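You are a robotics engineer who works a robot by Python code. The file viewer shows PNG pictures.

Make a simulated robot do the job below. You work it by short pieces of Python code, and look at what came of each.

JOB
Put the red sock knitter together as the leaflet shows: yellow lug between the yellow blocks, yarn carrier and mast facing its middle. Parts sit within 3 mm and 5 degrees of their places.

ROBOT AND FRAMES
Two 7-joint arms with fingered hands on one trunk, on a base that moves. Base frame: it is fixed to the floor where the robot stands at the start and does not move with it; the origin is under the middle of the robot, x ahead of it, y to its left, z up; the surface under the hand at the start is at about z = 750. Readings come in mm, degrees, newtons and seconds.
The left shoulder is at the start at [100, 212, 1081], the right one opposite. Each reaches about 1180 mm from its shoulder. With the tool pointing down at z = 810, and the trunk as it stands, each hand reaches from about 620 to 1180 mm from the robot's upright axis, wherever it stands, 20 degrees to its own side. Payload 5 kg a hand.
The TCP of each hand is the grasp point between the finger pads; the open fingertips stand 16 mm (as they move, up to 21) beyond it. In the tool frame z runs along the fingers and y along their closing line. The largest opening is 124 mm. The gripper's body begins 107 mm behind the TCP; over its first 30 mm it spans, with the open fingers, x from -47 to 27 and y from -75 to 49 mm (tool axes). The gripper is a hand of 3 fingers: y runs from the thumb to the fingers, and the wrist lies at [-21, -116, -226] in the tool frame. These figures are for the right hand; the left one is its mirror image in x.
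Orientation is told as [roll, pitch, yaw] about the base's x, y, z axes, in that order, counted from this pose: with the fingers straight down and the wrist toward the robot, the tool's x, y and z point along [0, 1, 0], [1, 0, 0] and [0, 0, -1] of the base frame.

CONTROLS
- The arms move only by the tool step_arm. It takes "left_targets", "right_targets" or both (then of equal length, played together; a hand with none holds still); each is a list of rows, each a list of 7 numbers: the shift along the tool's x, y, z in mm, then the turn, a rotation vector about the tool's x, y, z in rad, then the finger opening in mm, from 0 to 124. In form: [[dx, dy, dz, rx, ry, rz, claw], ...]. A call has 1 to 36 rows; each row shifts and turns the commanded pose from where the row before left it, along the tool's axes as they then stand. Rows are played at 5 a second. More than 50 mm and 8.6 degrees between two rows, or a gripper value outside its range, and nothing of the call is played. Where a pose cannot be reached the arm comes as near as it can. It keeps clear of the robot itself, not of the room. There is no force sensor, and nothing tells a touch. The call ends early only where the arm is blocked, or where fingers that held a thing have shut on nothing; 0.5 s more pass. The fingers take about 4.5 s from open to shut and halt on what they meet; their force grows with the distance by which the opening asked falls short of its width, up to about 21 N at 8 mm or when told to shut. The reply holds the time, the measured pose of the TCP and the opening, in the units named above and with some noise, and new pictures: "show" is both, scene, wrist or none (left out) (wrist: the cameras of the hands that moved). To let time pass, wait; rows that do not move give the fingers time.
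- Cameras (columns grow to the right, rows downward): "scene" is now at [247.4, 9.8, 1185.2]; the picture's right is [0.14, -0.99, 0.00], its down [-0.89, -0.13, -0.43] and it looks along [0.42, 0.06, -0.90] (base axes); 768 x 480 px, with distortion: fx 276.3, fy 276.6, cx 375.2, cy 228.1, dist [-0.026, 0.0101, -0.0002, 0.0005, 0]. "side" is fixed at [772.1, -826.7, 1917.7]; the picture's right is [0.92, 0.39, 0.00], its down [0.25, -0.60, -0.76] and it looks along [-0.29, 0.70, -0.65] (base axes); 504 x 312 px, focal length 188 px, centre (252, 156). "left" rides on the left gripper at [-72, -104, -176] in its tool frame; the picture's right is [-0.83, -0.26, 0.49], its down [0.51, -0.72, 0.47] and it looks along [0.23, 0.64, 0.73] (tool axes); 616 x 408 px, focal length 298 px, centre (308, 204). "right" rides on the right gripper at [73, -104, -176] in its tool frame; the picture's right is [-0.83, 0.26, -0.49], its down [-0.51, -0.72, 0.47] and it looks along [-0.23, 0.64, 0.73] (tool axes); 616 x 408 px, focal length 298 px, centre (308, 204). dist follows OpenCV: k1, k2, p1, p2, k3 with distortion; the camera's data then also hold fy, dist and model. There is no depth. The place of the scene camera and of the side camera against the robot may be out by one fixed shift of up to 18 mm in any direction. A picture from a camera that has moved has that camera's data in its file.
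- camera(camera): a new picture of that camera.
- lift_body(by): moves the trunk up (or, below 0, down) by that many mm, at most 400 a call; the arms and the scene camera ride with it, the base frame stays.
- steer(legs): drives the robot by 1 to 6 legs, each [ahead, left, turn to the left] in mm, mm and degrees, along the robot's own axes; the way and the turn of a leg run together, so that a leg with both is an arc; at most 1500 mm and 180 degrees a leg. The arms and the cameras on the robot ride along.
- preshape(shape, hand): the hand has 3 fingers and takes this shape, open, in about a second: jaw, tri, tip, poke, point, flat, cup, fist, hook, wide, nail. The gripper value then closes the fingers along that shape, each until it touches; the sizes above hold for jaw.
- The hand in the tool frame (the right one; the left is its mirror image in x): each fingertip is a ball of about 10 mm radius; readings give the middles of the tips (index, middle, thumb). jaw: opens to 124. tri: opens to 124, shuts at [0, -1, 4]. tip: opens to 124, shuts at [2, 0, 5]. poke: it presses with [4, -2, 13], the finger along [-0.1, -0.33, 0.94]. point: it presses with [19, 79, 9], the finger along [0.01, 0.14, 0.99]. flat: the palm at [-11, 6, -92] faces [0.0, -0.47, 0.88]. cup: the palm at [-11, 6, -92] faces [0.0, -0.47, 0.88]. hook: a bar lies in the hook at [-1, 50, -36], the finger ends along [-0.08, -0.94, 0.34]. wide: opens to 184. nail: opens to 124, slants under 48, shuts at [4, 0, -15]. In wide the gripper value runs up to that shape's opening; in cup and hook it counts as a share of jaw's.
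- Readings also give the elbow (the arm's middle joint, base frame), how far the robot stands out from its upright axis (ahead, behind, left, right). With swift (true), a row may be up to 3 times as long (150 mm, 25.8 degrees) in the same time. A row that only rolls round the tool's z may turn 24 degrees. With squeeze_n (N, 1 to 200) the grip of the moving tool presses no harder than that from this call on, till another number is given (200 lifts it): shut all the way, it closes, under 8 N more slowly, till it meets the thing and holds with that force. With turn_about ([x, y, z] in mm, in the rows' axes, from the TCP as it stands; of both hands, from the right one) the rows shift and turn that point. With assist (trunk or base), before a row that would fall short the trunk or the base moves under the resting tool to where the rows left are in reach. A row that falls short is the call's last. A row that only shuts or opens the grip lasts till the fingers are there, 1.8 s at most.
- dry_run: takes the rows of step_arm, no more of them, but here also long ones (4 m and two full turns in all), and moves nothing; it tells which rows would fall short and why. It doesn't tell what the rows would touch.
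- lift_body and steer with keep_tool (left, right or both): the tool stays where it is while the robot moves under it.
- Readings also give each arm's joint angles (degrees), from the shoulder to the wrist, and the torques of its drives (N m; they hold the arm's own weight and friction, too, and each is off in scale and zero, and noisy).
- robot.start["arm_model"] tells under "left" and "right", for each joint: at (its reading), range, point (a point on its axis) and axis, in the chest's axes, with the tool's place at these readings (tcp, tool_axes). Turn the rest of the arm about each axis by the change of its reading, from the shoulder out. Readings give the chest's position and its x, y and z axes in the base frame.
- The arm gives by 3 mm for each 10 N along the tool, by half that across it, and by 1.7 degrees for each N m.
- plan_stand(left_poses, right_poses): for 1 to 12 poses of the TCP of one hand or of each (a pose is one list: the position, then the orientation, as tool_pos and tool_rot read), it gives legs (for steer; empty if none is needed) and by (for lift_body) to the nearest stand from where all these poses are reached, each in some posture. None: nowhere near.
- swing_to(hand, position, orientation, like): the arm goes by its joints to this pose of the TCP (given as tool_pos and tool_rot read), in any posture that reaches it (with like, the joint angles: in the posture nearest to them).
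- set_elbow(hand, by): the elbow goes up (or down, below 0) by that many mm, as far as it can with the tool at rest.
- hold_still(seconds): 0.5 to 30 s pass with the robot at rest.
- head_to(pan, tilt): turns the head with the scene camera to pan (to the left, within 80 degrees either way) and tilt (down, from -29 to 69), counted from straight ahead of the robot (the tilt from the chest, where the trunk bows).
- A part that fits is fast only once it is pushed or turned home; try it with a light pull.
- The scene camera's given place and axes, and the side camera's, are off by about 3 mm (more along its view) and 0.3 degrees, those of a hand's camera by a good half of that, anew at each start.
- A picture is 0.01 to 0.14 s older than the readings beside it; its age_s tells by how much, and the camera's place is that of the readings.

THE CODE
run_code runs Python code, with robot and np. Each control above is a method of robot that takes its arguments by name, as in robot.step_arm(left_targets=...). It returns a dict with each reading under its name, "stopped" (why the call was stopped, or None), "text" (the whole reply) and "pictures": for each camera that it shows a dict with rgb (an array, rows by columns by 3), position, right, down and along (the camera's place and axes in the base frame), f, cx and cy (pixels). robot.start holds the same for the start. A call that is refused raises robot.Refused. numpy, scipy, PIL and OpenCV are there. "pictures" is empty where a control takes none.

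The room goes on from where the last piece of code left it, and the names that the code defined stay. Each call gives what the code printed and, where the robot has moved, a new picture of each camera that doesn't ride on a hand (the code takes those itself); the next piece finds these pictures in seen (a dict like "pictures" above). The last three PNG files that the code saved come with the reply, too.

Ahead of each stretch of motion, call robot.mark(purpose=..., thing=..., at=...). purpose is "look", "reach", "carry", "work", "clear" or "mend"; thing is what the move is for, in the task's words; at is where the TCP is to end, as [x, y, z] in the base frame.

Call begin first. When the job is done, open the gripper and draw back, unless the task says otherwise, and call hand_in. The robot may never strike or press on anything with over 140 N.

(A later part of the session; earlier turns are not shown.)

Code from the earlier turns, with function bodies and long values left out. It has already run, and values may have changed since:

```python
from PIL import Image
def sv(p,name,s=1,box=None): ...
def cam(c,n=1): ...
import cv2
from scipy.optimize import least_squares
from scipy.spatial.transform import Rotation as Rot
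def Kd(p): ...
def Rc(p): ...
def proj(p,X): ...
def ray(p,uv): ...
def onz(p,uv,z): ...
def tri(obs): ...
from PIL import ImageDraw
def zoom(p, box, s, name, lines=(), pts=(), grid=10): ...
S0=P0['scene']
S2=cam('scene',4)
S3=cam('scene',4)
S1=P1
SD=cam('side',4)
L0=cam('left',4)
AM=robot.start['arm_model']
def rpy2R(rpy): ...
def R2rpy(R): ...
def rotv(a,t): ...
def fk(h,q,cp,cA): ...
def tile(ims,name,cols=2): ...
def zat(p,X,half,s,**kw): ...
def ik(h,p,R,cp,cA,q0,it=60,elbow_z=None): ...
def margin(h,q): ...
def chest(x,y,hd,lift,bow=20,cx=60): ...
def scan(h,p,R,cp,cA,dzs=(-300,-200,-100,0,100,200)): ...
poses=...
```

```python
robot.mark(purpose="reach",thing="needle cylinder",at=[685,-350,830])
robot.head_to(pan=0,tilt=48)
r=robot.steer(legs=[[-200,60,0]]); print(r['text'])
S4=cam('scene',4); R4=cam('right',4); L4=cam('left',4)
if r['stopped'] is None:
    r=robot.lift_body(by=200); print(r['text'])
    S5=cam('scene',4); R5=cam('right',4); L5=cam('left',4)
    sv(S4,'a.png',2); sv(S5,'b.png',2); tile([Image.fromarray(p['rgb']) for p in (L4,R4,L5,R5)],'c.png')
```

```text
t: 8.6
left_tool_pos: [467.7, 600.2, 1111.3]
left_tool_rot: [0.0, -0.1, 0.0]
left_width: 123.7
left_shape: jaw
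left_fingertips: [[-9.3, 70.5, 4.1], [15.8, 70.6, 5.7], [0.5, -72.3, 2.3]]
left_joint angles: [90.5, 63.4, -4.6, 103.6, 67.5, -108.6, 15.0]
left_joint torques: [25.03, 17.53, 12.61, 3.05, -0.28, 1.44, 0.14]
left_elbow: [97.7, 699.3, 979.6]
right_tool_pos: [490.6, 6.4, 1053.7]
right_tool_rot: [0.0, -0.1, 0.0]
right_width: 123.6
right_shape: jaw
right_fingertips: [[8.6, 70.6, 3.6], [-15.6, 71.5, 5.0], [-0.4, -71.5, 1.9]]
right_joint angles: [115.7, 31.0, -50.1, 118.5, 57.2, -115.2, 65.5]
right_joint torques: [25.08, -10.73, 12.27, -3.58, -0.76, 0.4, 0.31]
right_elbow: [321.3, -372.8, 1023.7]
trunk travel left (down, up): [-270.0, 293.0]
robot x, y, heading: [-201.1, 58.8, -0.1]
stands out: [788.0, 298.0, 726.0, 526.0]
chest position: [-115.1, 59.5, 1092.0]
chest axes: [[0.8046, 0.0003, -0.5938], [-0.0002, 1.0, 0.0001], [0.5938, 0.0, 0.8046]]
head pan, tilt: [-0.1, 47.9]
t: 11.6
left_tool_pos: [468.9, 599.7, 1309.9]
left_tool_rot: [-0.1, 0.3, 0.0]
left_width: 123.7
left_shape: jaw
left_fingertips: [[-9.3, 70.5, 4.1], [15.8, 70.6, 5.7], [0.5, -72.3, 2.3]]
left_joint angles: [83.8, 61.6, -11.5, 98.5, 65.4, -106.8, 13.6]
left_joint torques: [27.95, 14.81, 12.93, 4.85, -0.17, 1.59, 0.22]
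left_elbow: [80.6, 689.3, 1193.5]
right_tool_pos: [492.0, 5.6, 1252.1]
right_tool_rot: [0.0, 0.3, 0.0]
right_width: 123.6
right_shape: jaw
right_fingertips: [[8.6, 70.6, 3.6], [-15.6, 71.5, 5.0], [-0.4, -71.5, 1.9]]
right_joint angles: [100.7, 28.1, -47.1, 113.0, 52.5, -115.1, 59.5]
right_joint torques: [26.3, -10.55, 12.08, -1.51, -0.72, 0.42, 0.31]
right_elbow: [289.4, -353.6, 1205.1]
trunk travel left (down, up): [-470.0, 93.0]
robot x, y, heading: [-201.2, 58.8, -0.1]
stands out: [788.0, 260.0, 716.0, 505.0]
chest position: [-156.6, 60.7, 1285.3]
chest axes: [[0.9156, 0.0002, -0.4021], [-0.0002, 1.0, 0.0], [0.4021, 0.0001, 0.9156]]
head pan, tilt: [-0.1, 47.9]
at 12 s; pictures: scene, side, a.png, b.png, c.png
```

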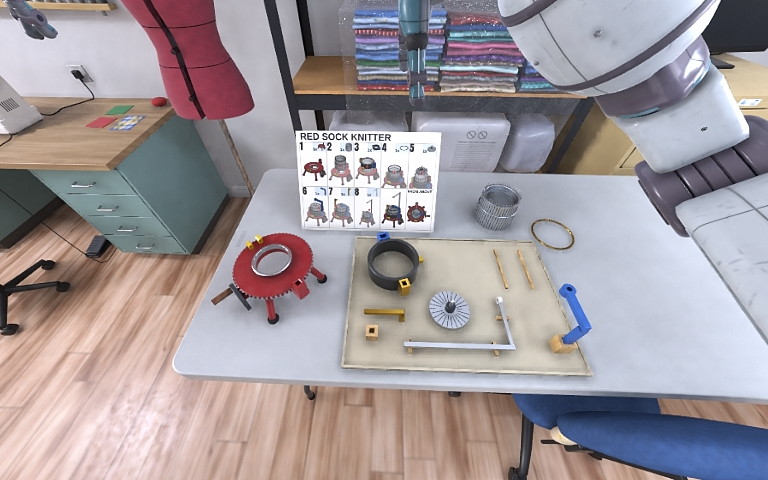

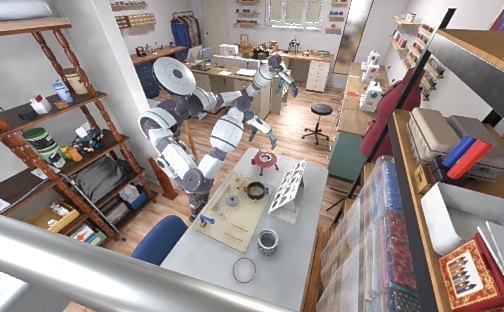

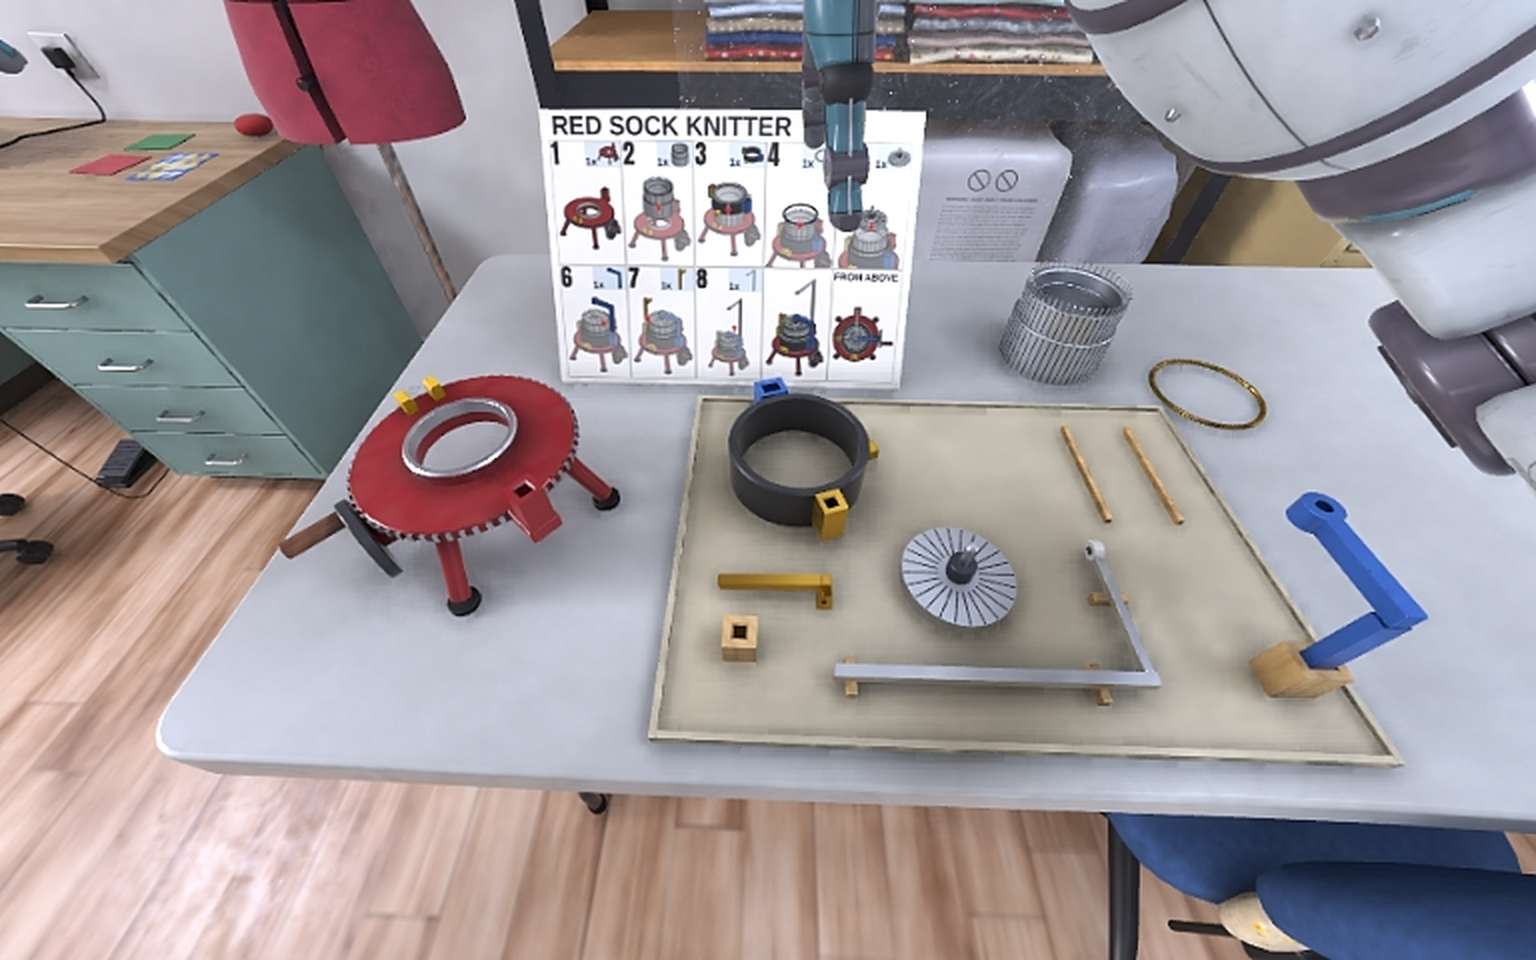

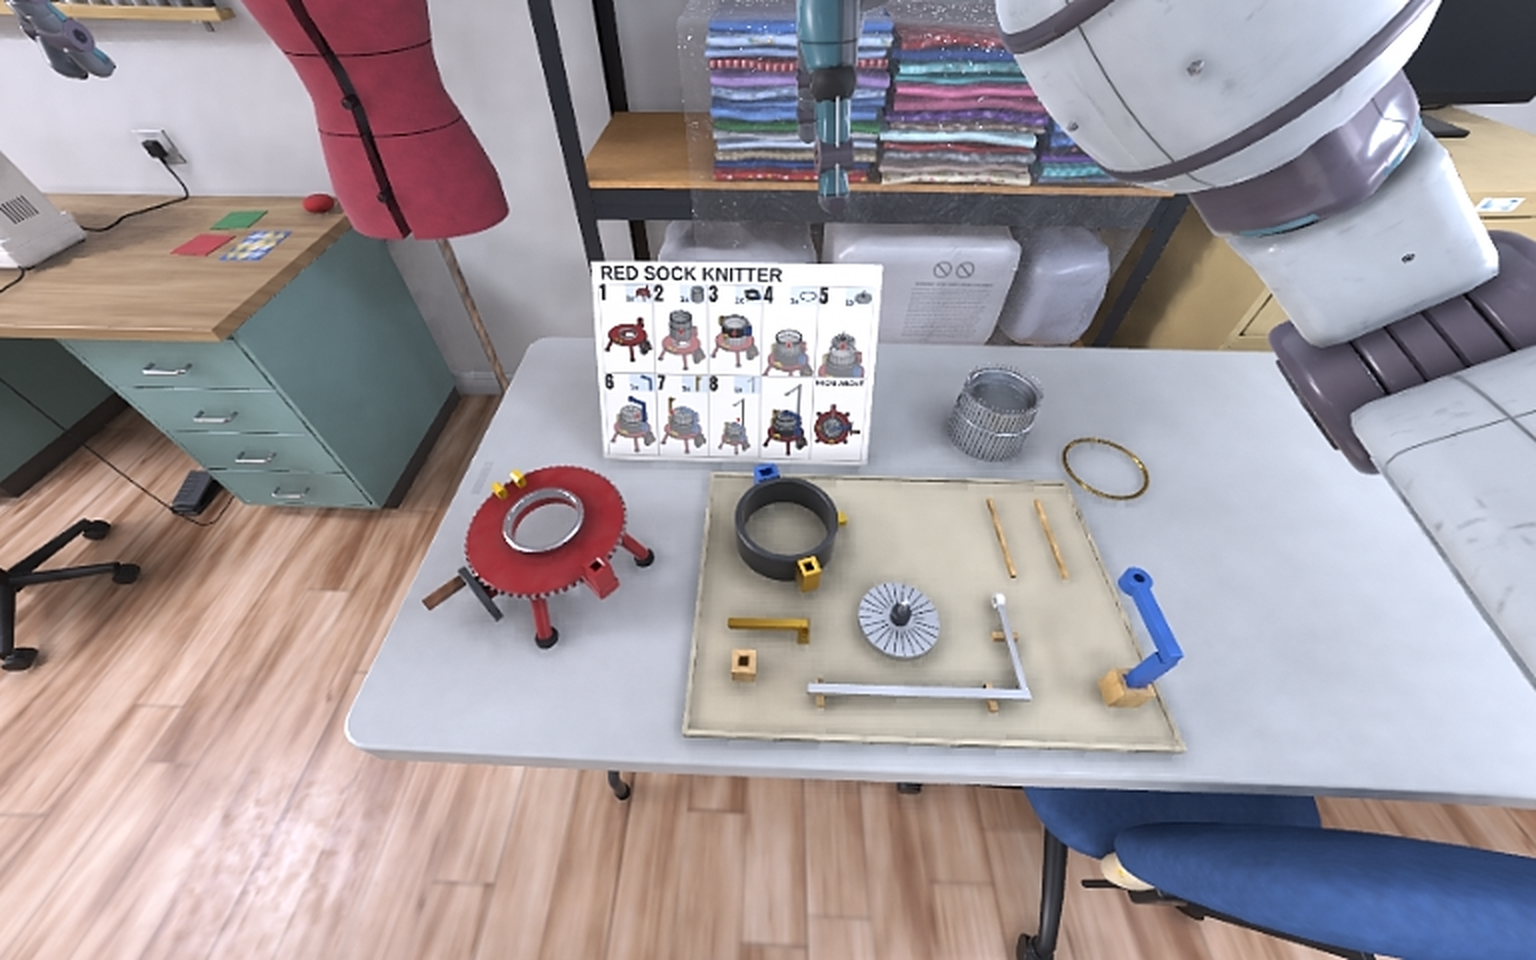

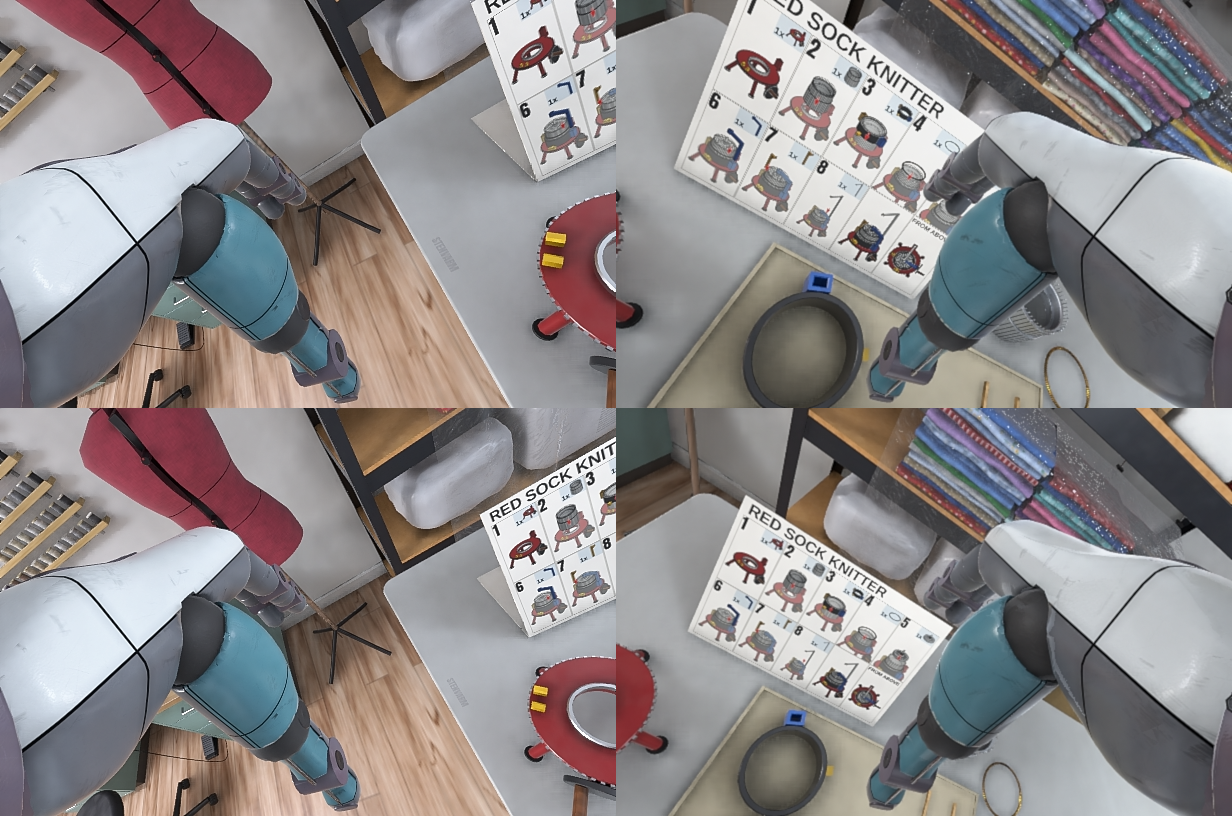

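```python
from scipy import ndimage as ndi
V={}
def addv(name,p,kind):
    p=dict(p); p['kind']=kind; p['name']=name
    p['pos0']=np.array(p['position'],float); p['R0']=Rc(p)
    p['g']=p['rgb'].astype(np.float32).mean(2); p['rgbf']=p['rgb'].astype(np.float32)
    V[name]=p; applycal(p); return p
CAL={k:np.zeros(10) for k in ('scene','left','right','side')}  # rot(3,deg,cam), t(3,cam), world shift(3), f scale(%)
VC={}
def applycal(p,c=None,vc=None):
    c=CAL[p['kind']] if c is None else c
    vc=VC.get(p['name'],np.zeros(6)) if vc is None else vc
    R=Rot.from_rotvec(np.radians(c[:3]+vc[:3])).as_matrix()@p['R0']
    p['position']=p['pos0']+p['R0'].T@c[3:6]+c[6:9]+vc[3:]
    p['right'],p['down'],p['along']=R
    if 'f0' not in p: p['f0']=p['f']; p['fy0']=p.get('fy',p['f']); p['cx0']=p['cx']; p['cy0']=p['cy']
    p['f']=p['f0']*(1+c[9]/100); p['fy']=p['fy0']*(1+c[9]/100)
    p['cx']=p['cx0']+PPO[p['kind']][0]; p['cy']=p['cy0']+PPO[p['kind']][1]
PPO={'scene':[-.5,-.5],'left':[-.5,-.5],'right':[-.5,-.5],'side':[-.5,-.5]}
for n in ['S0','S1','S2','S3','S4','S5']: addv(n,globals()[n],'scene')
for n in ['R0','R4','R5']: addv(n,globals()[n],'right')
for n in ['L0','L4','L5']: addv(n,globals()[n],'left')
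def patch(p,X,e1,e2,half,res):
    a=np.arange(-half,half+1)*res; A,B=np.meshgrid(a,a)
    P=X+A.reshape(-1,1)*e1+B.reshape(-1,1)*e2
    if ((P-p['position'])@p['along']).min()<30: return None
    uv=proj(p,P); H,W=p['g'].shape
    if uv[:,0].min()<0 or uv[:,1].min()<0 or uv[:,0].max()>W-1 or uv[:,1].max()>H-1: return None
    if 'gs' not in p: p['gs']=ndi.spline_filter(p['g'],3)
    return ndi.map_coordinates(p['gs'],[uv[:,1],uv[:,0]],order=3,prefilter=False).reshape(A.shape).astype(np.float32)
def match(ref,p,X,e1,e2,half,res,srch,thr=0.85,blur=1.5):
    T=patch(ref,X,e1,e2,half+3,res)
    if T is None: return None
    I=patch(p,X,e1,e2,half+srch,res)
    if I is None: return None
    T=cv2.GaussianBlur(T,(0,0),blur)[3:-3,3:-3]; I=cv2.GaussianBlur(I,(0,0),blur)
    m=cv2.matchTemplate(I,T,cv2.TM_CCOEFF_NORMED); j,i=np.unravel_index(m.argmax(),m.shape)
    if m.max()<thr or min(i,j)<1 or max(i,j)>2*srch-1: return None
    Wm=np.array([[1,0,i],[0,1,j]],np.float32)
    try: cc,Wm=cv2.findTransformECC(np.ascontiguousarray(T),I,Wm,cv2.MOTION_TRANSLATION,(3,30,1e-5),None,1)
    except cv2.error: return None
    return proj(p,X+(Wm[0,2]-srch)*res*e1+(Wm[1,2]-srch)*res*e2)[0]
BL=np.array([608.6,305,751]);BR=np.array([594.5,-123.5,752]);TLf=np.array([768,300,1012])
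le1=(BR-BL)/np.linalg.norm(BR-BL); le2=TLf-BL; le2=le2-le1*(le2@le1); le2/=np.linalg.norm(le2)
Cn=BL+215*le1+152*le2
im=patch(V['S1'],Cn,le1,le2,215,1.0)
mask=np.zeros(im.shape,np.uint8); mask[215-135:215+138,18:-18]=255
fs=cv2.goodFeaturesToTrack(cv2.GaussianBlur(im,(0,0),1.5),90,0.01,17,mask=mask,blockSize=15)[:,0]
PT=[]
for a,b in fs:
    X=Cn+(a-215)*le1+(b-215)*le2
    o={}
    for n,p in V.items():
        uv=match(V['S1'],p,X,le1,le2,14,1.0,13)
        if uv is not None: o[n]=uv
    if len(o)>=3: PT.append(dict(X=X,obs=o,e=(le1,le2),half=14,res=1.0,ref='S1',grp='leaf'))
from collections import Counter
print(len(PT),Counter(n for t in PT for n in t['obs']))
```

```text
88 Counter({'S1': 88, 'S5': 88, 'R5': 88, 'S4': 86, 'R4': 78, 'S3': 76, 'S0': 62, 'S2': 52, 'R0': 49, 'L5': 42, 'L4': 16, 'L0': 1})
at 12 s; pictures: none, as the robot has not moved
```

```python
ex,ey,ez=np.eye(3)
def addplane(ref,z,box,half,res,srch,n,grp,thr=0.85,mind=14):
    p=V[ref]; mask=np.zeros(p['g'].shape,np.uint8); mask[box[1]:box[3],box[0]:box[2]]=255
    fs=cv2.goodFeaturesToTrack(cv2.GaussianBlur(p['g'],(0,0),1.0),n,0.001,mind,mask=mask,blockSize=9)[:,0]
    k=0
    for uv in fs:
        X=onz(p,uv,z); o={}
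        T=patch(p,X,ex,ey,half,res)
        if T is None: continue
        gy,gx=np.gradient(cv2.GaussianBlur(T,(0,0),1.5)); ev=np.linalg.eigvalsh(np.cov(gx.ravel(),gy.ravel()))
        if ev[0]<0.15*ev[1]: continue
        for nme,q in V.items():
            u=match(p,q,X,ex,ey,half,res,srch,thr)
            if u is not None: o[nme]=u
        if len(o)>=3: PT.append(dict(X=X,obs=o,e=(ex,ey),half=half,res=res,ref=ref,grp=grp)); k+=1
    return k
print(addplane('L4',0,(350,230,470,400),16,2.5,10,40,'floor'),addplane('L0',0,(290,230,440,400),16,2.5,10,40,'floor'),addplane('S3',0,(100,100,300,470),16,2.5,10,100,'floor'),addplane('L4',751,(432,238,458,272),14,1,10,4,'table',mind=10))
from scipy.sparse import lil_matrix
def BA(sv_rot=0.05,sv_t=0.4,sf=0.5,verbose=True,freepp=False):
    kinds=['scene','left','right']; names=[n for n in V if any(n in t['obs'] for t in PT)]
    idx={n:[i for i,t in enumerate(PT) if n in t['obs']] for n in names}
    uvs={n:np.array([PT[i]['obs'][n] for i in idx[n]]) for n in names}
    sig={'scene':np.array([.3,.3,.3,3,3,5,8,8,8,sf]),'left':np.array([.2,.2,.2,1.7,1.7,3,.01,.01,.01,sf])}; sig['right']=sig['left']
    def setp(x):
        for k,kd in enumerate(kinds): CAL[kd]=x[10*k:10*k+10].copy()
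        for k,n in enumerate(names): VC[n]=x[30+6*k:36+6*k].copy(); applycal(V[n])
    def f(x,store=False):
        setp(x); A=np.zeros((len(PT),3,3)); b=np.zeros((len(PT),3))
        for n in names:
            p=V[n]; v=ray(p,uvs[n]); w=1/np.sum((X0[idx[n]]-p['position'])**2,1)/(v@p['along'])**3
            M=(np.eye(3)-v[:,:,None]*v[:,None,:])*w[:,None,None]; A[idx[n]]+=M; b[idx[n]]+=M@p['position']
        X=np.linalg.solve(A,b[:,:,None])[:,:,0]
        rs={n:proj(V[n],X[idx[n]])-uvs[n] for n in names}
        if store: return X,rs
        r=np.concatenate([rs[n].ravel() for n in names])/0.2
        r=np.sign(r)*np.sqrt(np.log1p(r*r))
        return np.r_[r,np.concatenate([CAL[k]/sig[k] for k in kinds]),(x[30:].reshape(-1,6)/([sv_rot]*3+[sv_t]*3)).ravel()]
    X0=np.array([t['X'] for t in PT])
    x0=np.concatenate([CAL[k] for k in kinds]+[VC.get(n,np.zeros(6)) for n in names])
    s=least_squares(f,x0,max_nfev=25); X,rs=f(s.x,True)
    sd=np.sqrt(np.diag(np.linalg.inv(s.jac.T@s.jac)))
    for t,x in zip(PT,X): t['X']=x
    for p in V.values(): applycal(p)
    if verbose:
        for k,kd in enumerate(kinds): print(kd,CAL[kd],'\n   +-',sd[10*k:10*k+10])
        for n in names: print(n,len(idx[n]),'med %.2f'%np.median(np.linalg.norm(rs[n],axis=1)),VC[n])
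    return s.cost
import time;t0=time.time();print(BA(),time.time()-t0)
for g in ('floor','table'): 
    z=[t['X'][2] for t in PT if t['grp']==g]; print(g,np.percentile(z,[25,50,75]) if z else None)
```

```text
3 4 4 3
scene [-0.02  0.4   0.19 -1.06 -0.4  -2.92  7.64  2.25 -7.21 -0.04] 
   +- [0.05 0.05 0.07 0.55 0.72 1.22 1.8  1.5  2.1  0.09]
left [ 0.08 -0.16  0.12 -0.26 -0.58 -1.74  0.   -0.    0.   -0.05] 
   +- [0.08 0.08 0.08 1.34 1.31 2.06 0.01 0.01 0.01 0.22]
right [ 0.29 -0.05 -0.   -0.42  0.49  0.15 -0.    0.   -0.    0.05] 
   +- [0.08 0.07 0.07 1.34 1.3  2.05 0.01 0.01 0.01 0.21]
S0 67 med 0.06 [ 0.   -0.01 -0.    0.02  0.09 -0.05]
S1 90 med 0.05 [ 0.01  0.   -0.   -0.06 -0.04 -0.06]
S2 52 med 0.05 [ 0.    0.01  0.02  0.06  0.03 -0.02]
S3 81 med 0.05 [ 0.    0.   -0.    0.03 -0.   -0.01]
S4 88 med 0.05 [-0.01  0.01  0.01  0.14 -0.01  0.02]
S5 95 med 0.06 [-0.01 -0.   -0.02 -0.17 -0.07  0.11]
R0 49 med 0.07 [ 0.   -0.03 -0.06  0.14 -0.43  0.04]
R4 78 med 0.07 [-0.07 -0.01 -0.01  0.2   0.51  0.66]
R5 88 med 0.06 [ 0.09  0.04  0.07 -0.37 -0.07 -0.72]
L0 9 med 0.07 [-0.09  0.03  0.03  0.53  0.03  0.18]
L4 27 med 0.06 [ 0.05 -0.02 -0.06 -0.84 -0.02  0.06]
L5 53 med 0.06 [ 0.05 -0.02  0.03  0.31 -0.02 -0.2 ]
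85.31059003282124 2.58886981010437
floor [ 0.69  1.05 13.91]
table [751.24 751.32 751.66]
at 12 s; pictures: none, as the robot has not moved
```

```python
def Rz(a): return rotv(ez,np.radians(a))
def Box(c,R,size,hole=None,tag='',skip=()): return dict(t='box',c=np.array(c,float),R=R,h=np.array(size,float)/2,hole=hole,tag=tag,skip=skip)
def Tube(c,R,ri,ro,z0,z1,tag='',use='OoIiS',n=90): return dict(t='tube',c=np.array(c,float),R=R,ri=ri,ro=ro,z0=z0,z1=z1,tag=tag,use=use,n=n)
def edges(prims,p):
    P=[];T=[];G=[]
    def seg(a,b,n,g,pr):
        s=np.linspace(.15,.85,n) if n<8 else np.linspace(.04,.96,n)
        a=np.array(a,float);b=np.array(b,float)
        P.append((a+np.outer(s,b-a))@pr['R'].T+pr['c']); T.append(np.tile(pr['R']@(b-a)/(np.linalg.norm(b-a)+1e-9),(n,1))); G.extend([g]*n)
    for pr in prims:
        if pr['tag']=='occ': continue
        if pr['t']=='box':
            h=pr['h']; ns=pr.get('ns',(4,4,6))
            for ax in range(3):
                o=[i for i in range(3) if i!=ax]
                for s1 in (-1,1):
                    for s2 in (-1,1):
                        nm='xyz'[o[0]]+'-+'[s1>0]+'xyz'[o[1]]+'-+'[s2>0]
                        if any(k in nm for k in pr['skip']): continue
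                        a=np.zeros(3);a[o[0]]=s1*h[o[0]];a[o[1]]=s2*h[o[1]];b=a.copy();a[ax]=-h[ax];b[ax]=h[ax]
                        seg(a,b,ns[ax],pr['tag']+':'+nm,pr)
            if pr['hole'] is not None:
                u,v=np.array(pr['hole'])/2; cs=[(u,v),(-u,v),(-u,-v),(u,-v)]
                for k in range(4): seg((*cs[k],h[2]),(*cs[(k+1)%4],h[2]),4,pr['tag']+':h%d'%k,pr)
        else:
            a=np.linspace(0,2*np.pi,pr['n'],endpoint=False)
            for k,r,z in (('O',pr['ro'],pr['z1']),('o',pr['ro'],pr['z0']),('I',pr['ri'],pr['z1']),('i',pr['ri'],pr['z0'])):
                if k in pr['use']:
                    P.append(np.c_[r*np.cos(a),r*np.sin(a),0*a+z]@pr['R'].T+pr['c']); T.append(np.c_[-np.sin(a),np.cos(a),0*a]@pr['R'].T); G.extend([pr['tag']+':'+k]*len(a))
            if 'S' in pr['use']:
                c=pr['R'].T@(p['position']-pr['c']); a0=np.arctan2(c[1],c[0]); da=np.arccos(min(1,pr['ro']/np.hypot(*c[:2])))
                for s in (-1,1):
                    x,y=pr['ro']*np.cos(a0+s*da),pr['ro']*np.sin(a0+s*da); seg((x,y,pr['z0']),(x,y,pr['z1']),pr.get('nS',10),pr['tag']+':S'+'-+'[s>0],pr)
    return np.concatenate(P),np.concatenate(T),np.array(G)
def inside(prims,X,eps=0.15):
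    m=np.zeros(X.shape[:-1],bool)
    for pr in prims:
        L=(X-pr['c'])@pr['R']
        if pr['t']=='box':
            k=(np.abs(L)<pr['h']-eps).all(-1)
            if pr['hole'] is not None: k&=~(np.abs(L[...,:2])<np.array(pr['hole'])/2+eps).all(-1)
        else:
            r=np.hypot(L[...,0],L[...,1]); k=(r<pr['ro']-eps)&((r>pr['ri']+eps)|(pr['ri']==0))&(L[...,2]>pr['z0']+eps)&(L[...,2]<pr['z1']-eps)
        m|=k
    return m
SS=np.r_[np.arange(0,8,.4),np.arange(8,260,1.5)]
def visible(prims,p,P):
    d=p['position']-P; d/=np.linalg.norm(d,axis=1)[:,None]
    vis=~inside(prims,P[:,None]+d[:,None]*SS[None,:,None]).any(1)
    uv=proj(p,P); H,W=p['g'].shape
    vis&=((P-p['position'])@p['along']>20)&(uv[:,0]>3)&(uv[:,1]>3)&(uv[:,0]<W-4)&(uv[:,1]<H-4)
    if p.get('mask') is not None:
        ij=np.clip(uv.round(),0,[W-1,H-1]).astype(int); vis&=~p['mask'][ij[:,1],ij[:,0]]
    return vis
def findedge(p,uv,nrm,rng,thr=5):
    if 'cs' not in p: p['cs']=[ndi.spline_filter(cv2.GaussianBlur(p['rgbf'][...,k],(0,0),0.5),3) for k in range(3)]
    s=np.arange(-rng-.5,rng+.51,.1); tg=np.c_[-nrm[:,1],nrm[:,0]]
    Q=uv[:,None,None]+nrm[:,None,None]*s[None,:,None,None]+tg[:,None,None]*np.array([-.8,0,.8])[None,None,:,None]
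    pr=np.stack([ndi.map_coordinates(c,[Q[...,1],Q[...,0]],order=3,prefilter=False,mode='nearest').mean(2) for c in p['cs']],-1)
    g=np.linalg.norm(pr[:,8:]-pr[:,:-8],axis=2)/.8/1.7; s=s[4:-4]
    pk=(g[:,1:-1]>=g[:,:-2])&(g[:,1:-1]>g[:,2:])
    sc=np.where(pk,g[:,1:-1]*np.exp(-.5*(s[1:-1]/rng)**2),0); j=sc.argmax(1)+1; i=np.arange(len(uv))
    a,b,c=g[i,j-1],g[i,j],g[i,j+1]; off=s[j]+.1*.5*(a-c)/np.minimum(a-2*b+c,-1e-9)
    return off,(sc.max(1)>0)&(b>thr),b
def fit(model,par,free,views,rngs=(3,2,1.2,1,1),occ=(),prior=None,verbose=True,thr=5,excl=()):
    par=dict(par); prior=prior or {}
    def mk(x):
        d=dict(par); d.update(zip(free,x)); return d
    for rng in rngs:
        cor=[]
        for n in views:
            p=V[n]; prims=model(par,p); P,T,G=edges(prims,p); vis=visible(list(prims)+list(occ),p,P)
            for e in excl: vis&=np.array([e not in n+'/'+g for g in G])
            ii=np.where(vis)[0]
            if len(ii)==0: continue
            uv=proj(p,P[ii]); t=proj(p,P[ii]+.1*T[ii])-uv; t/=np.linalg.norm(t,axis=1)[:,None]+1e-12; nr=np.c_[-t[:,1],t[:,0]]
            off,ok,gm=findedge(p,uv,nr,rng,thr)
            cor.append((p,ii[ok],(uv+nr*off[:,None])[ok],nr[ok],np.minimum(1,gm[ok]/15)**.5,G[ii][ok]))
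        def res(x,raw=False):
            d=mk(x); out=[((proj(p,edges(model(d,p),p)[0][ii])-tu)*nr).sum(1)*(1 if raw else w/.2) for p,ii,tu,nr,w,g in cor]
            if raw: return out
            r=np.concatenate(out); c=max(1,rng*1.2); r=np.sign(r)*c*np.sqrt(np.log1p((r/c)**2))
            return np.r_[r,[(d[k]-prior[k][0])/prior[k][1] if k in prior else (d[k]-par[k])/5 for k in free]]
        s=least_squares(res,[par[k] for k in free],max_nfev=12); par=mk(s.x)
    sd=np.sqrt(np.diag(np.linalg.inv(s.jac.T@s.jac)))
    fit.last=(cor,res(s.x,True))
    if verbose:
        print(', '.join('%s=%.2f(%.2f)'%(k,par[k],e) for k,e in zip(free,sd)))
        print('  ',' '.join('%s:%d/%.2f'%(c[0]['name'],len(r),np.median(np.abs(r))) for c,r in zip(*fit.last) if len(r)))
    return par
def show(model,par,views,name,size=600,cols=3,occ=(),box=None,pad=6,dots=True):
    ims=[]
    for n in views:
        p=V[n]; prims=model(par,p); P,T,G=edges(prims,p); vis=visible(list(prims)+list(occ),p,P)
        if not vis.any(): continue
        uv=proj(p,P[vis])
        if box is None: lo,hi=uv.min(0)-pad,uv.max(0)+pad
        else:
            X,rr=box; q=proj(p,np.array(X)+rr*np.r_[np.eye(3),-np.eye(3)]@Rc(p)); lo,hi=q.min(0),q.max(0)
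        c=((lo+hi)/2).round().astype(int); h=int(np.ceil((hi-lo).max()/2)); s=size/(2*h)
        b=(int(c[0]-h),int(c[1]-h),int(c[0]+h),int(c[1]+h))
        im=Image.fromarray(p['rgb']).crop(b).resize((size,size),Image.BICUBIC); d=ImageDraw.Draw(im)
        if dots:
            for u,v in uv:
                x,y=(u-b[0]+.5)*s-.5,(v-b[1]+.5)*s-.5; d.rectangle([round(x)-1,round(y)-1,round(x)+1,round(y)+1],fill=(0,255,0))
        d.text((3,3),'%s %s x%.2f'%(n,b[:2],s),fill=(255,255,0)); ims.append(im)
    tile(ims,name,min(cols,len(ims)))
def T3(**o): 
    X,r=tri([(V[k],np.array(v,float)) for k,v in o.items()]); return X,r
print('red hole',T3(S0=(199.3,249),S3=(314,206.3),S4=(262,244.7)))
print('yb1',T3(S0=(142.7,158.5),S4=(200.5,198.5)),'yb2',T3(S0=(160.7,149.5),S4=(214.5,191)))
print('yel sock',T3(S0=(402.2,264),S4=(415.8,251)),'blue',T3(S0=(381,170.3),S4=(385,193)))
def m_base(d,p=None):
    R=Rz(d['a']); c=np.array([d['x'],d['y'],d['z']])
    pr=[Tube(c,R,d['ri'],d['ro'],-d['t'],0,'plate','OIi'),Tube(c,R,d['ri'],d['rc'],0,d['hc'],'collar','OI')]
    for s in (-1,1): pr.append(Box(c+R@[d['br'],s*d['by'],d['bh']/2],R,[d['bl'],d['bw'],d['bh']],tag='blk'))
    pr.append(Box(c+R@[-d['sr'],0,d['sh']/2],R,[d['sw'],d['sw'],d['sh']],hole=(d['so'],d['so']),tag='sock',skip=('z-',)))
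    return pr
B=dict(x=417,y=326,z=838,a=50,ri=41,ro=98,t=12,rc=48,hc=13,br=86,by=14,bh=16,bl=14,bw=9,sr=118,sh=48,sw=22,so=12)
show(m_base,B,['S0','S3','S4','S1','L4','L5'],'a.png')
```

```text
red hole (array([338.84, 240.2 , 873.55]), [[0.2, 0.4], [0.3, 0.0], [-0.4, -0.2]])
yb1 (array([472.89, 407.15, 849.07]), [[1.0, 0.8], [-0.6, -0.7]]) yb2 (array([492.37, 386.1 , 851.01]), [[0.7, 0.6], [-0.5, -0.5]])
yel sock (array([378.91,  -6.44, 806.25]), [[0.5, 0.2], [-0.4, -0.1]]) blue (array([532.89,  45.77, 809.91]), [[0.1, 0.1], [-0.1, -0.0]])
at 12 s; pictures: a.png
```

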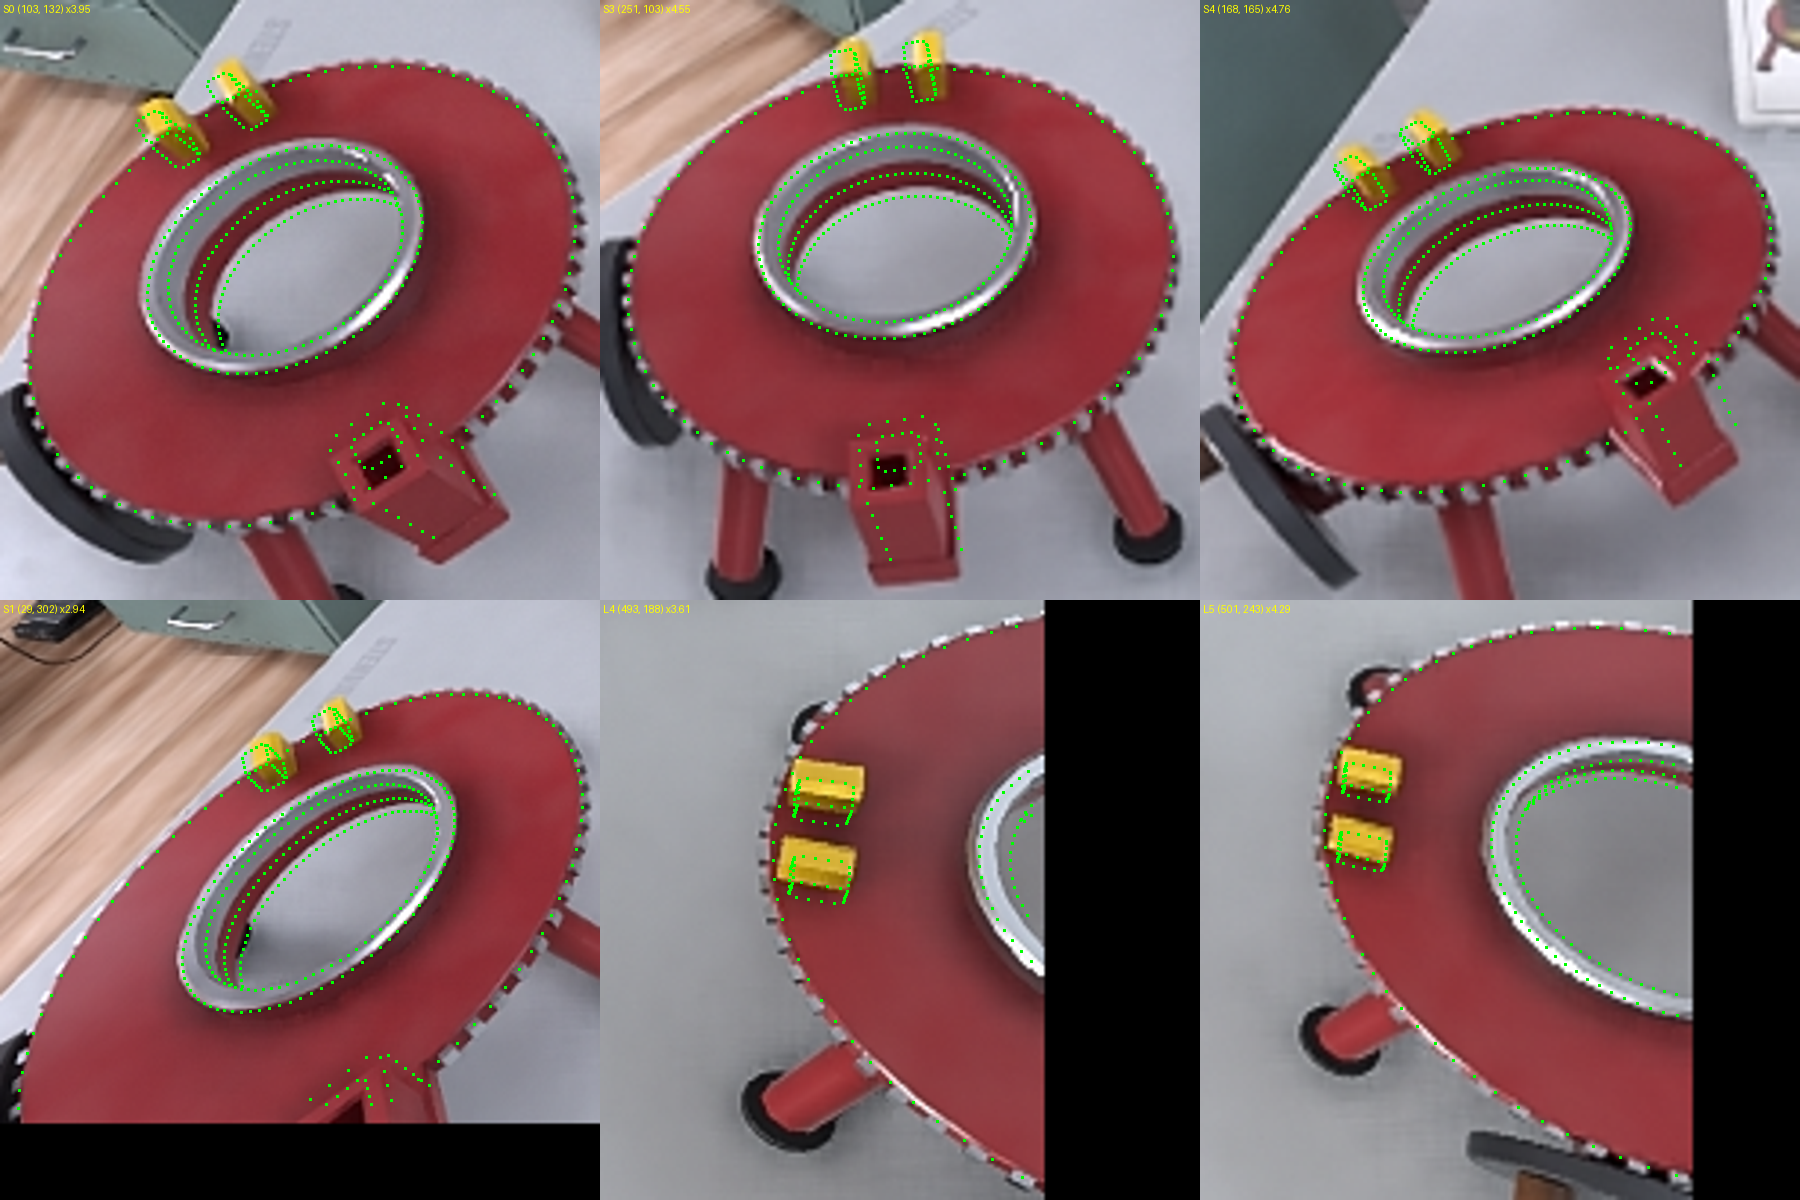

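```python
B.update(x=418.5,y=326,z=833,a=47.5,ri=43.5,ro=100,rc=49,hc=14,br=89,by=14.5,bl=18,bw=10,bh=17,sr=117,sh=40.5)
vs=['S0','S1','S2','S3','S4','S5','L4','L5','R5']
B=fit(m_base,B,list(B),vs)
show(m_base,B,['S0','S3','S4','S1','L4','L5'],'a.png')
def m_shell(d,p=None):
    R=Rot.from_rotvec(np.radians([d.get('rx',0),d.get('ry',0),0])).as_matrix()@Rz(d['a']); c=np.array([d['x'],d['y'],d['z']])
    pr=[Tube(c,R,d['ri'],d['ro'],0,d['h'],'shell','OoIiS')]
    pr.append(Box(c+R@[(d['lr']+d['ro']-1)/2,0,d['lz']+d['lh']/2],R,[d['lr']-d['ro']+1,d['lw'],d['lh']],tag='lug',skip=('x-',)))
    pr.append(Box(c+R@[0,d['br'],(d['bh']+d['b0'])/2],R,[d['bw'],d['bw'],d['bh']-d['b0']],hole=(d['bo'],d['bo']),tag='bsock'))
    pr.append(Box(c+R@[0,-d['yr'],(d['yh']+d['y0'])/2],R,[d['yw'],d['yw'],d['yh']-d['y0']],hole=(d['yo'],d['yo']),tag='ysock'))
    return pr
SH=dict(x=455,y=19,z=754,a=-71.3,ri=60,ro=70,h=50,lr=86,lz=0,lh=12,lw=16,br=82,bh=55,b0=10,bw=26,bo=15,yr=81,yh=54,y0=10,yw=22,yo=12)
show(m_shell,SH,['S0','S2','S3','S4','S1','R4'],'b.png')
```

```text
x=417.35(0.02), y=325.79(0.03), z=837.83(0.04), a=47.31(0.01), ri=46.71(0.02), ro=100.31(0.03), t=13.64(0.07), rc=46.93(0.03), hc=12.85(0.05), br=88.83(0.05), by=14.07(0.03), bh=16.26(0.08), bl=18.06(0.08), bw=11.12(0.06), sr=116.30(0.11), sh=36.29(0.16), sw=22.78(0.07), so=10.71(0.10)
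   S0:445/0.29 S1:373/0.28 S2:12/0.28 S3:472/0.24 S4:469/0.27 S5:456/0.26 L4:143/0.48 L5:206/0.33 R5:20/0.31
at 12 s; pictures: a.png, b.png
```

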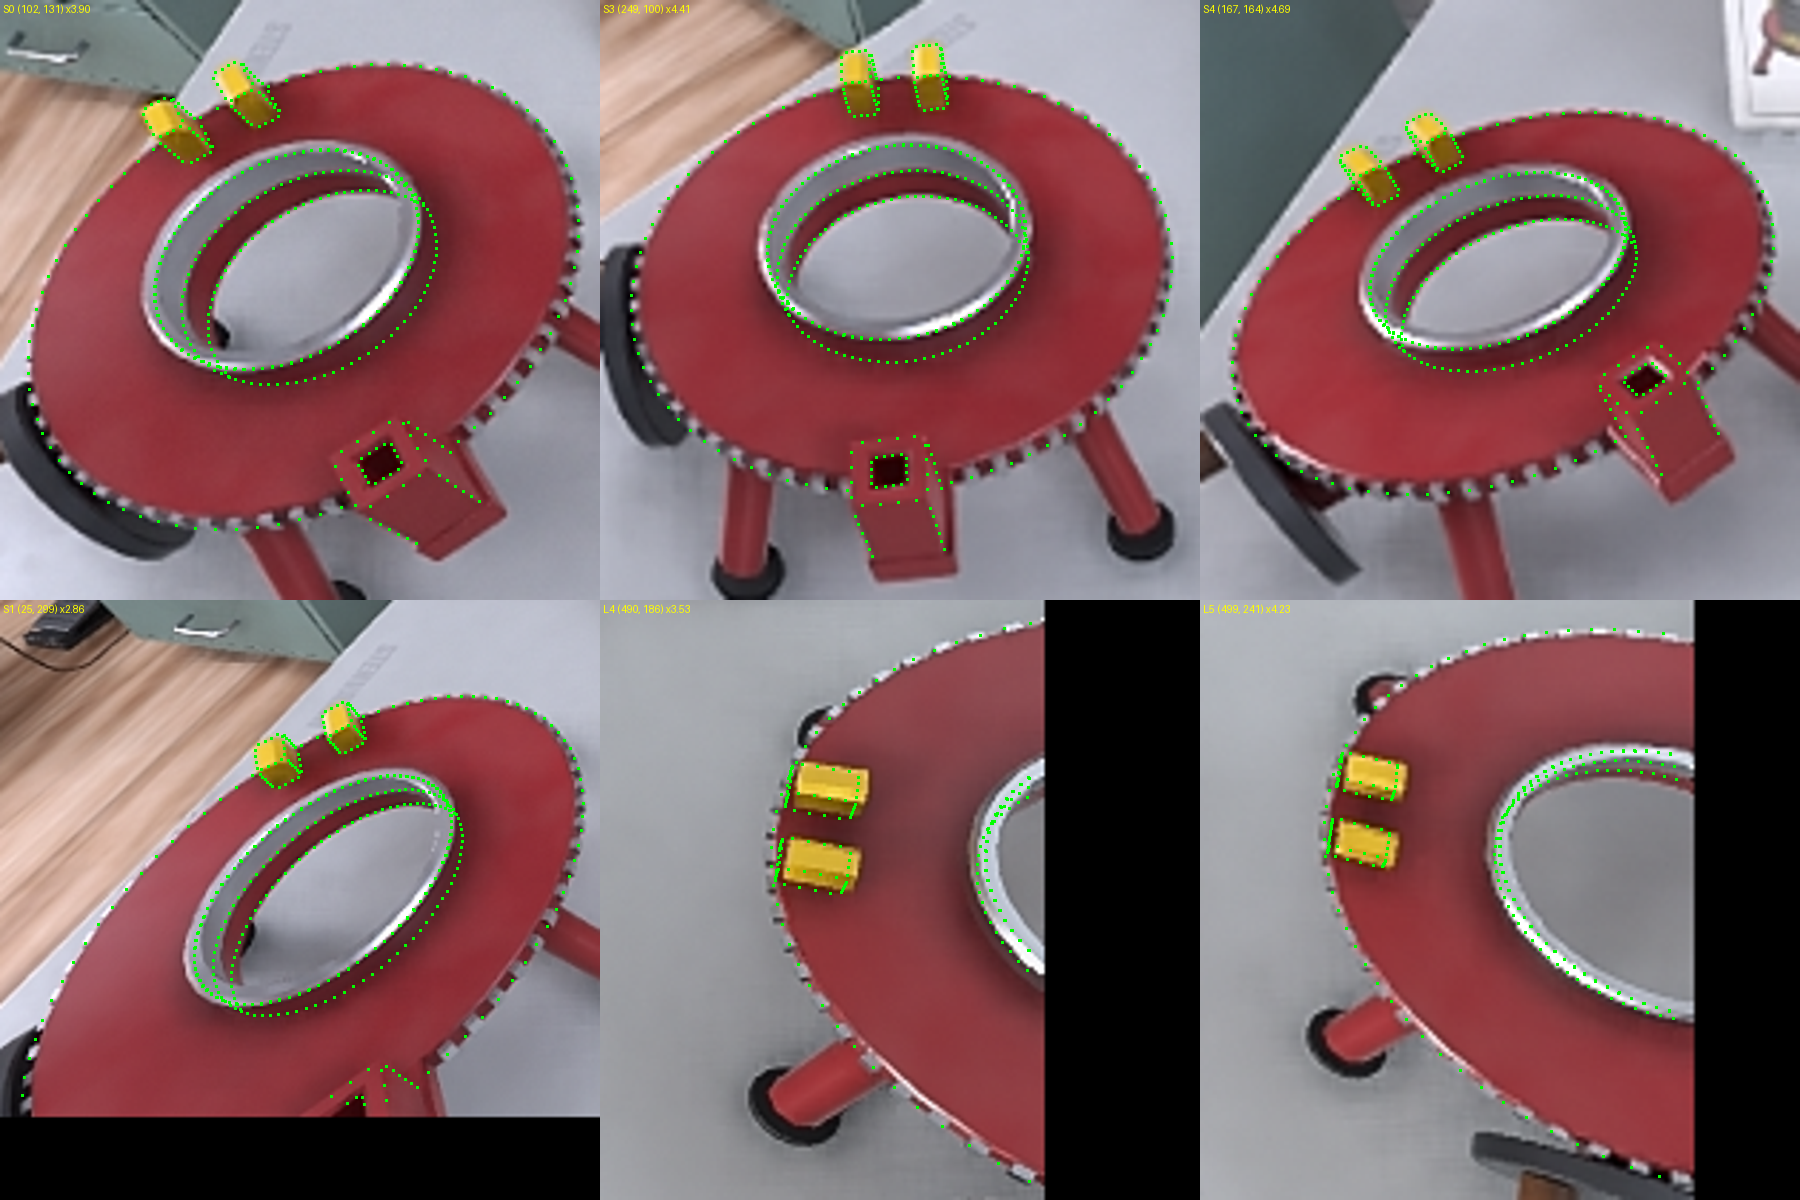

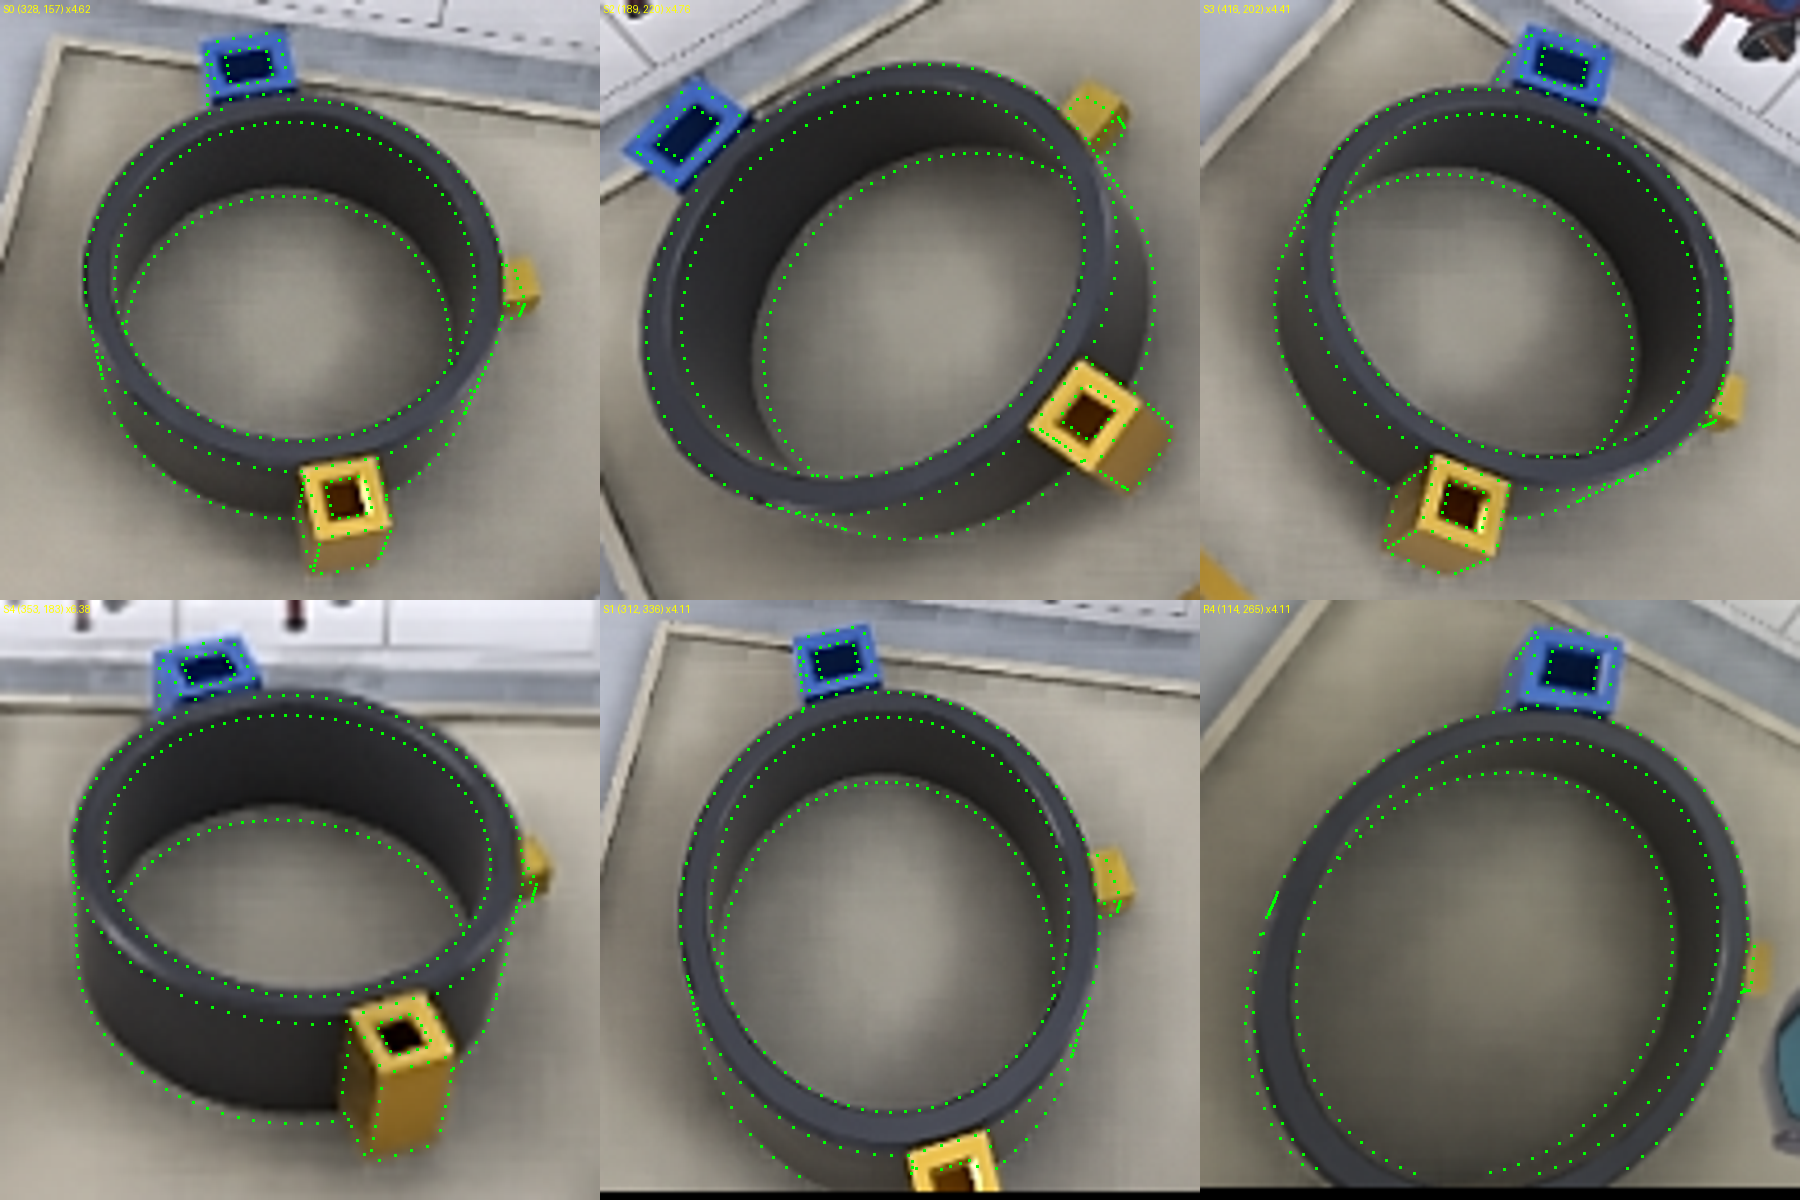

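```python
B.update(x=417,y=325,z=838,a=47.3,ri=45.5,ro=98,rc=50,hc=11.5,br=87.5,by=14,bl=18,bw=10,bh=16,sr=116,sh=36)
B=fit(m_base,B,[k for k in B if k!='ro'],vs,rngs=(2,1.5,1.2,1,1),excl=('plate:O','collar:I'))
show(m_base,B,['S0','S3','S4','S1','L4','L5'],'a.png')
SH.update(z=758,h=46,ri=61,lr=90,bh=51,yh=50,b0=6,y0=6,bw=27,yw=23)
SH=fit(m_shell,SH,[k for k in SH if k not in('b0',)],['S0','S1','S2','S3','S4','S5','R4','R5'])
show(m_shell,SH,['S0','S2','S3','S4','S1','R4'],'b.png')
def RR(d): return Rot.from_rotvec(np.radians([d.get('rx',0),d.get('ry',0),0])).as_matrix()@Rz(d.get('a',0)),np.array([d['x'],d['y'],d['z']])
def m_cyl(d,p=None):
    R,c=RR(d)
    return [Tube(c,R,d['r1']-6,d['r1'],0,d['h1'],'low','OoS'),Tube(c,R,d['ri'],d['r2'],d['h1'],d['h'],'up','OIS'),Tube(c,R,d['rl'],d['ri']+1,d['hl']-4,d['hl'],'ledge','I')]
CY=dict(x=690,y=-345,z=751.5,r1=59.5,h1=58,r2=56,h=95,ri=51,rl=46,hl=75)
show(m_cyl,CY,['S0','S1','S2','S4','S3','R0'],'c.png')
```

```text
x=418.40(0.02), y=327.06(0.03), z=840.33(0.06), a=47.30(0.01), ri=42.74(0.04), t=13.54(0.06), rc=49.28(0.02), hc=11.83(0.06), br=84.91(0.04), by=13.83(0.02), bh=15.58(0.08), bl=18.30(0.05), bw=10.35(0.05), sr=117.78(0.11), sh=33.53(0.16), sw=22.79(0.07), so=10.71(0.10)
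   S0:303/0.11 S1:266/0.11 S3:308/0.12 S4:296/0.12 S5:295/0.15 L4:113/0.27 L5:162/0.16
x=454.02(0.03), y=19.43(0.01), z=760.68(0.08), a=-71.65(0.02), ri=60.42(0.02), ro=69.50(0.02), h=48.35(0.07), lr=90.88(0.07), lz=-1.09(0.33), lh=12.81(0.33), lw=15.96(0.12), br=85.44(0.10), bh=49.89(0.17), bw=30.59(0.09), bo=19.42(0.10), yr=80.69(0.07), yh=49.80(0.18), y0=5.96(0.34), yw=22.91(0.05), yo=13.52(0.08)
   S0:354/0.16 S1:313/0.15 S2:350/0.14 S3:347/0.15 S4:350/0.14 S5:369/0.18 R4:242/0.12 R5:287/0.15
at 12 s; pictures: a.png, b.png, c.png
```

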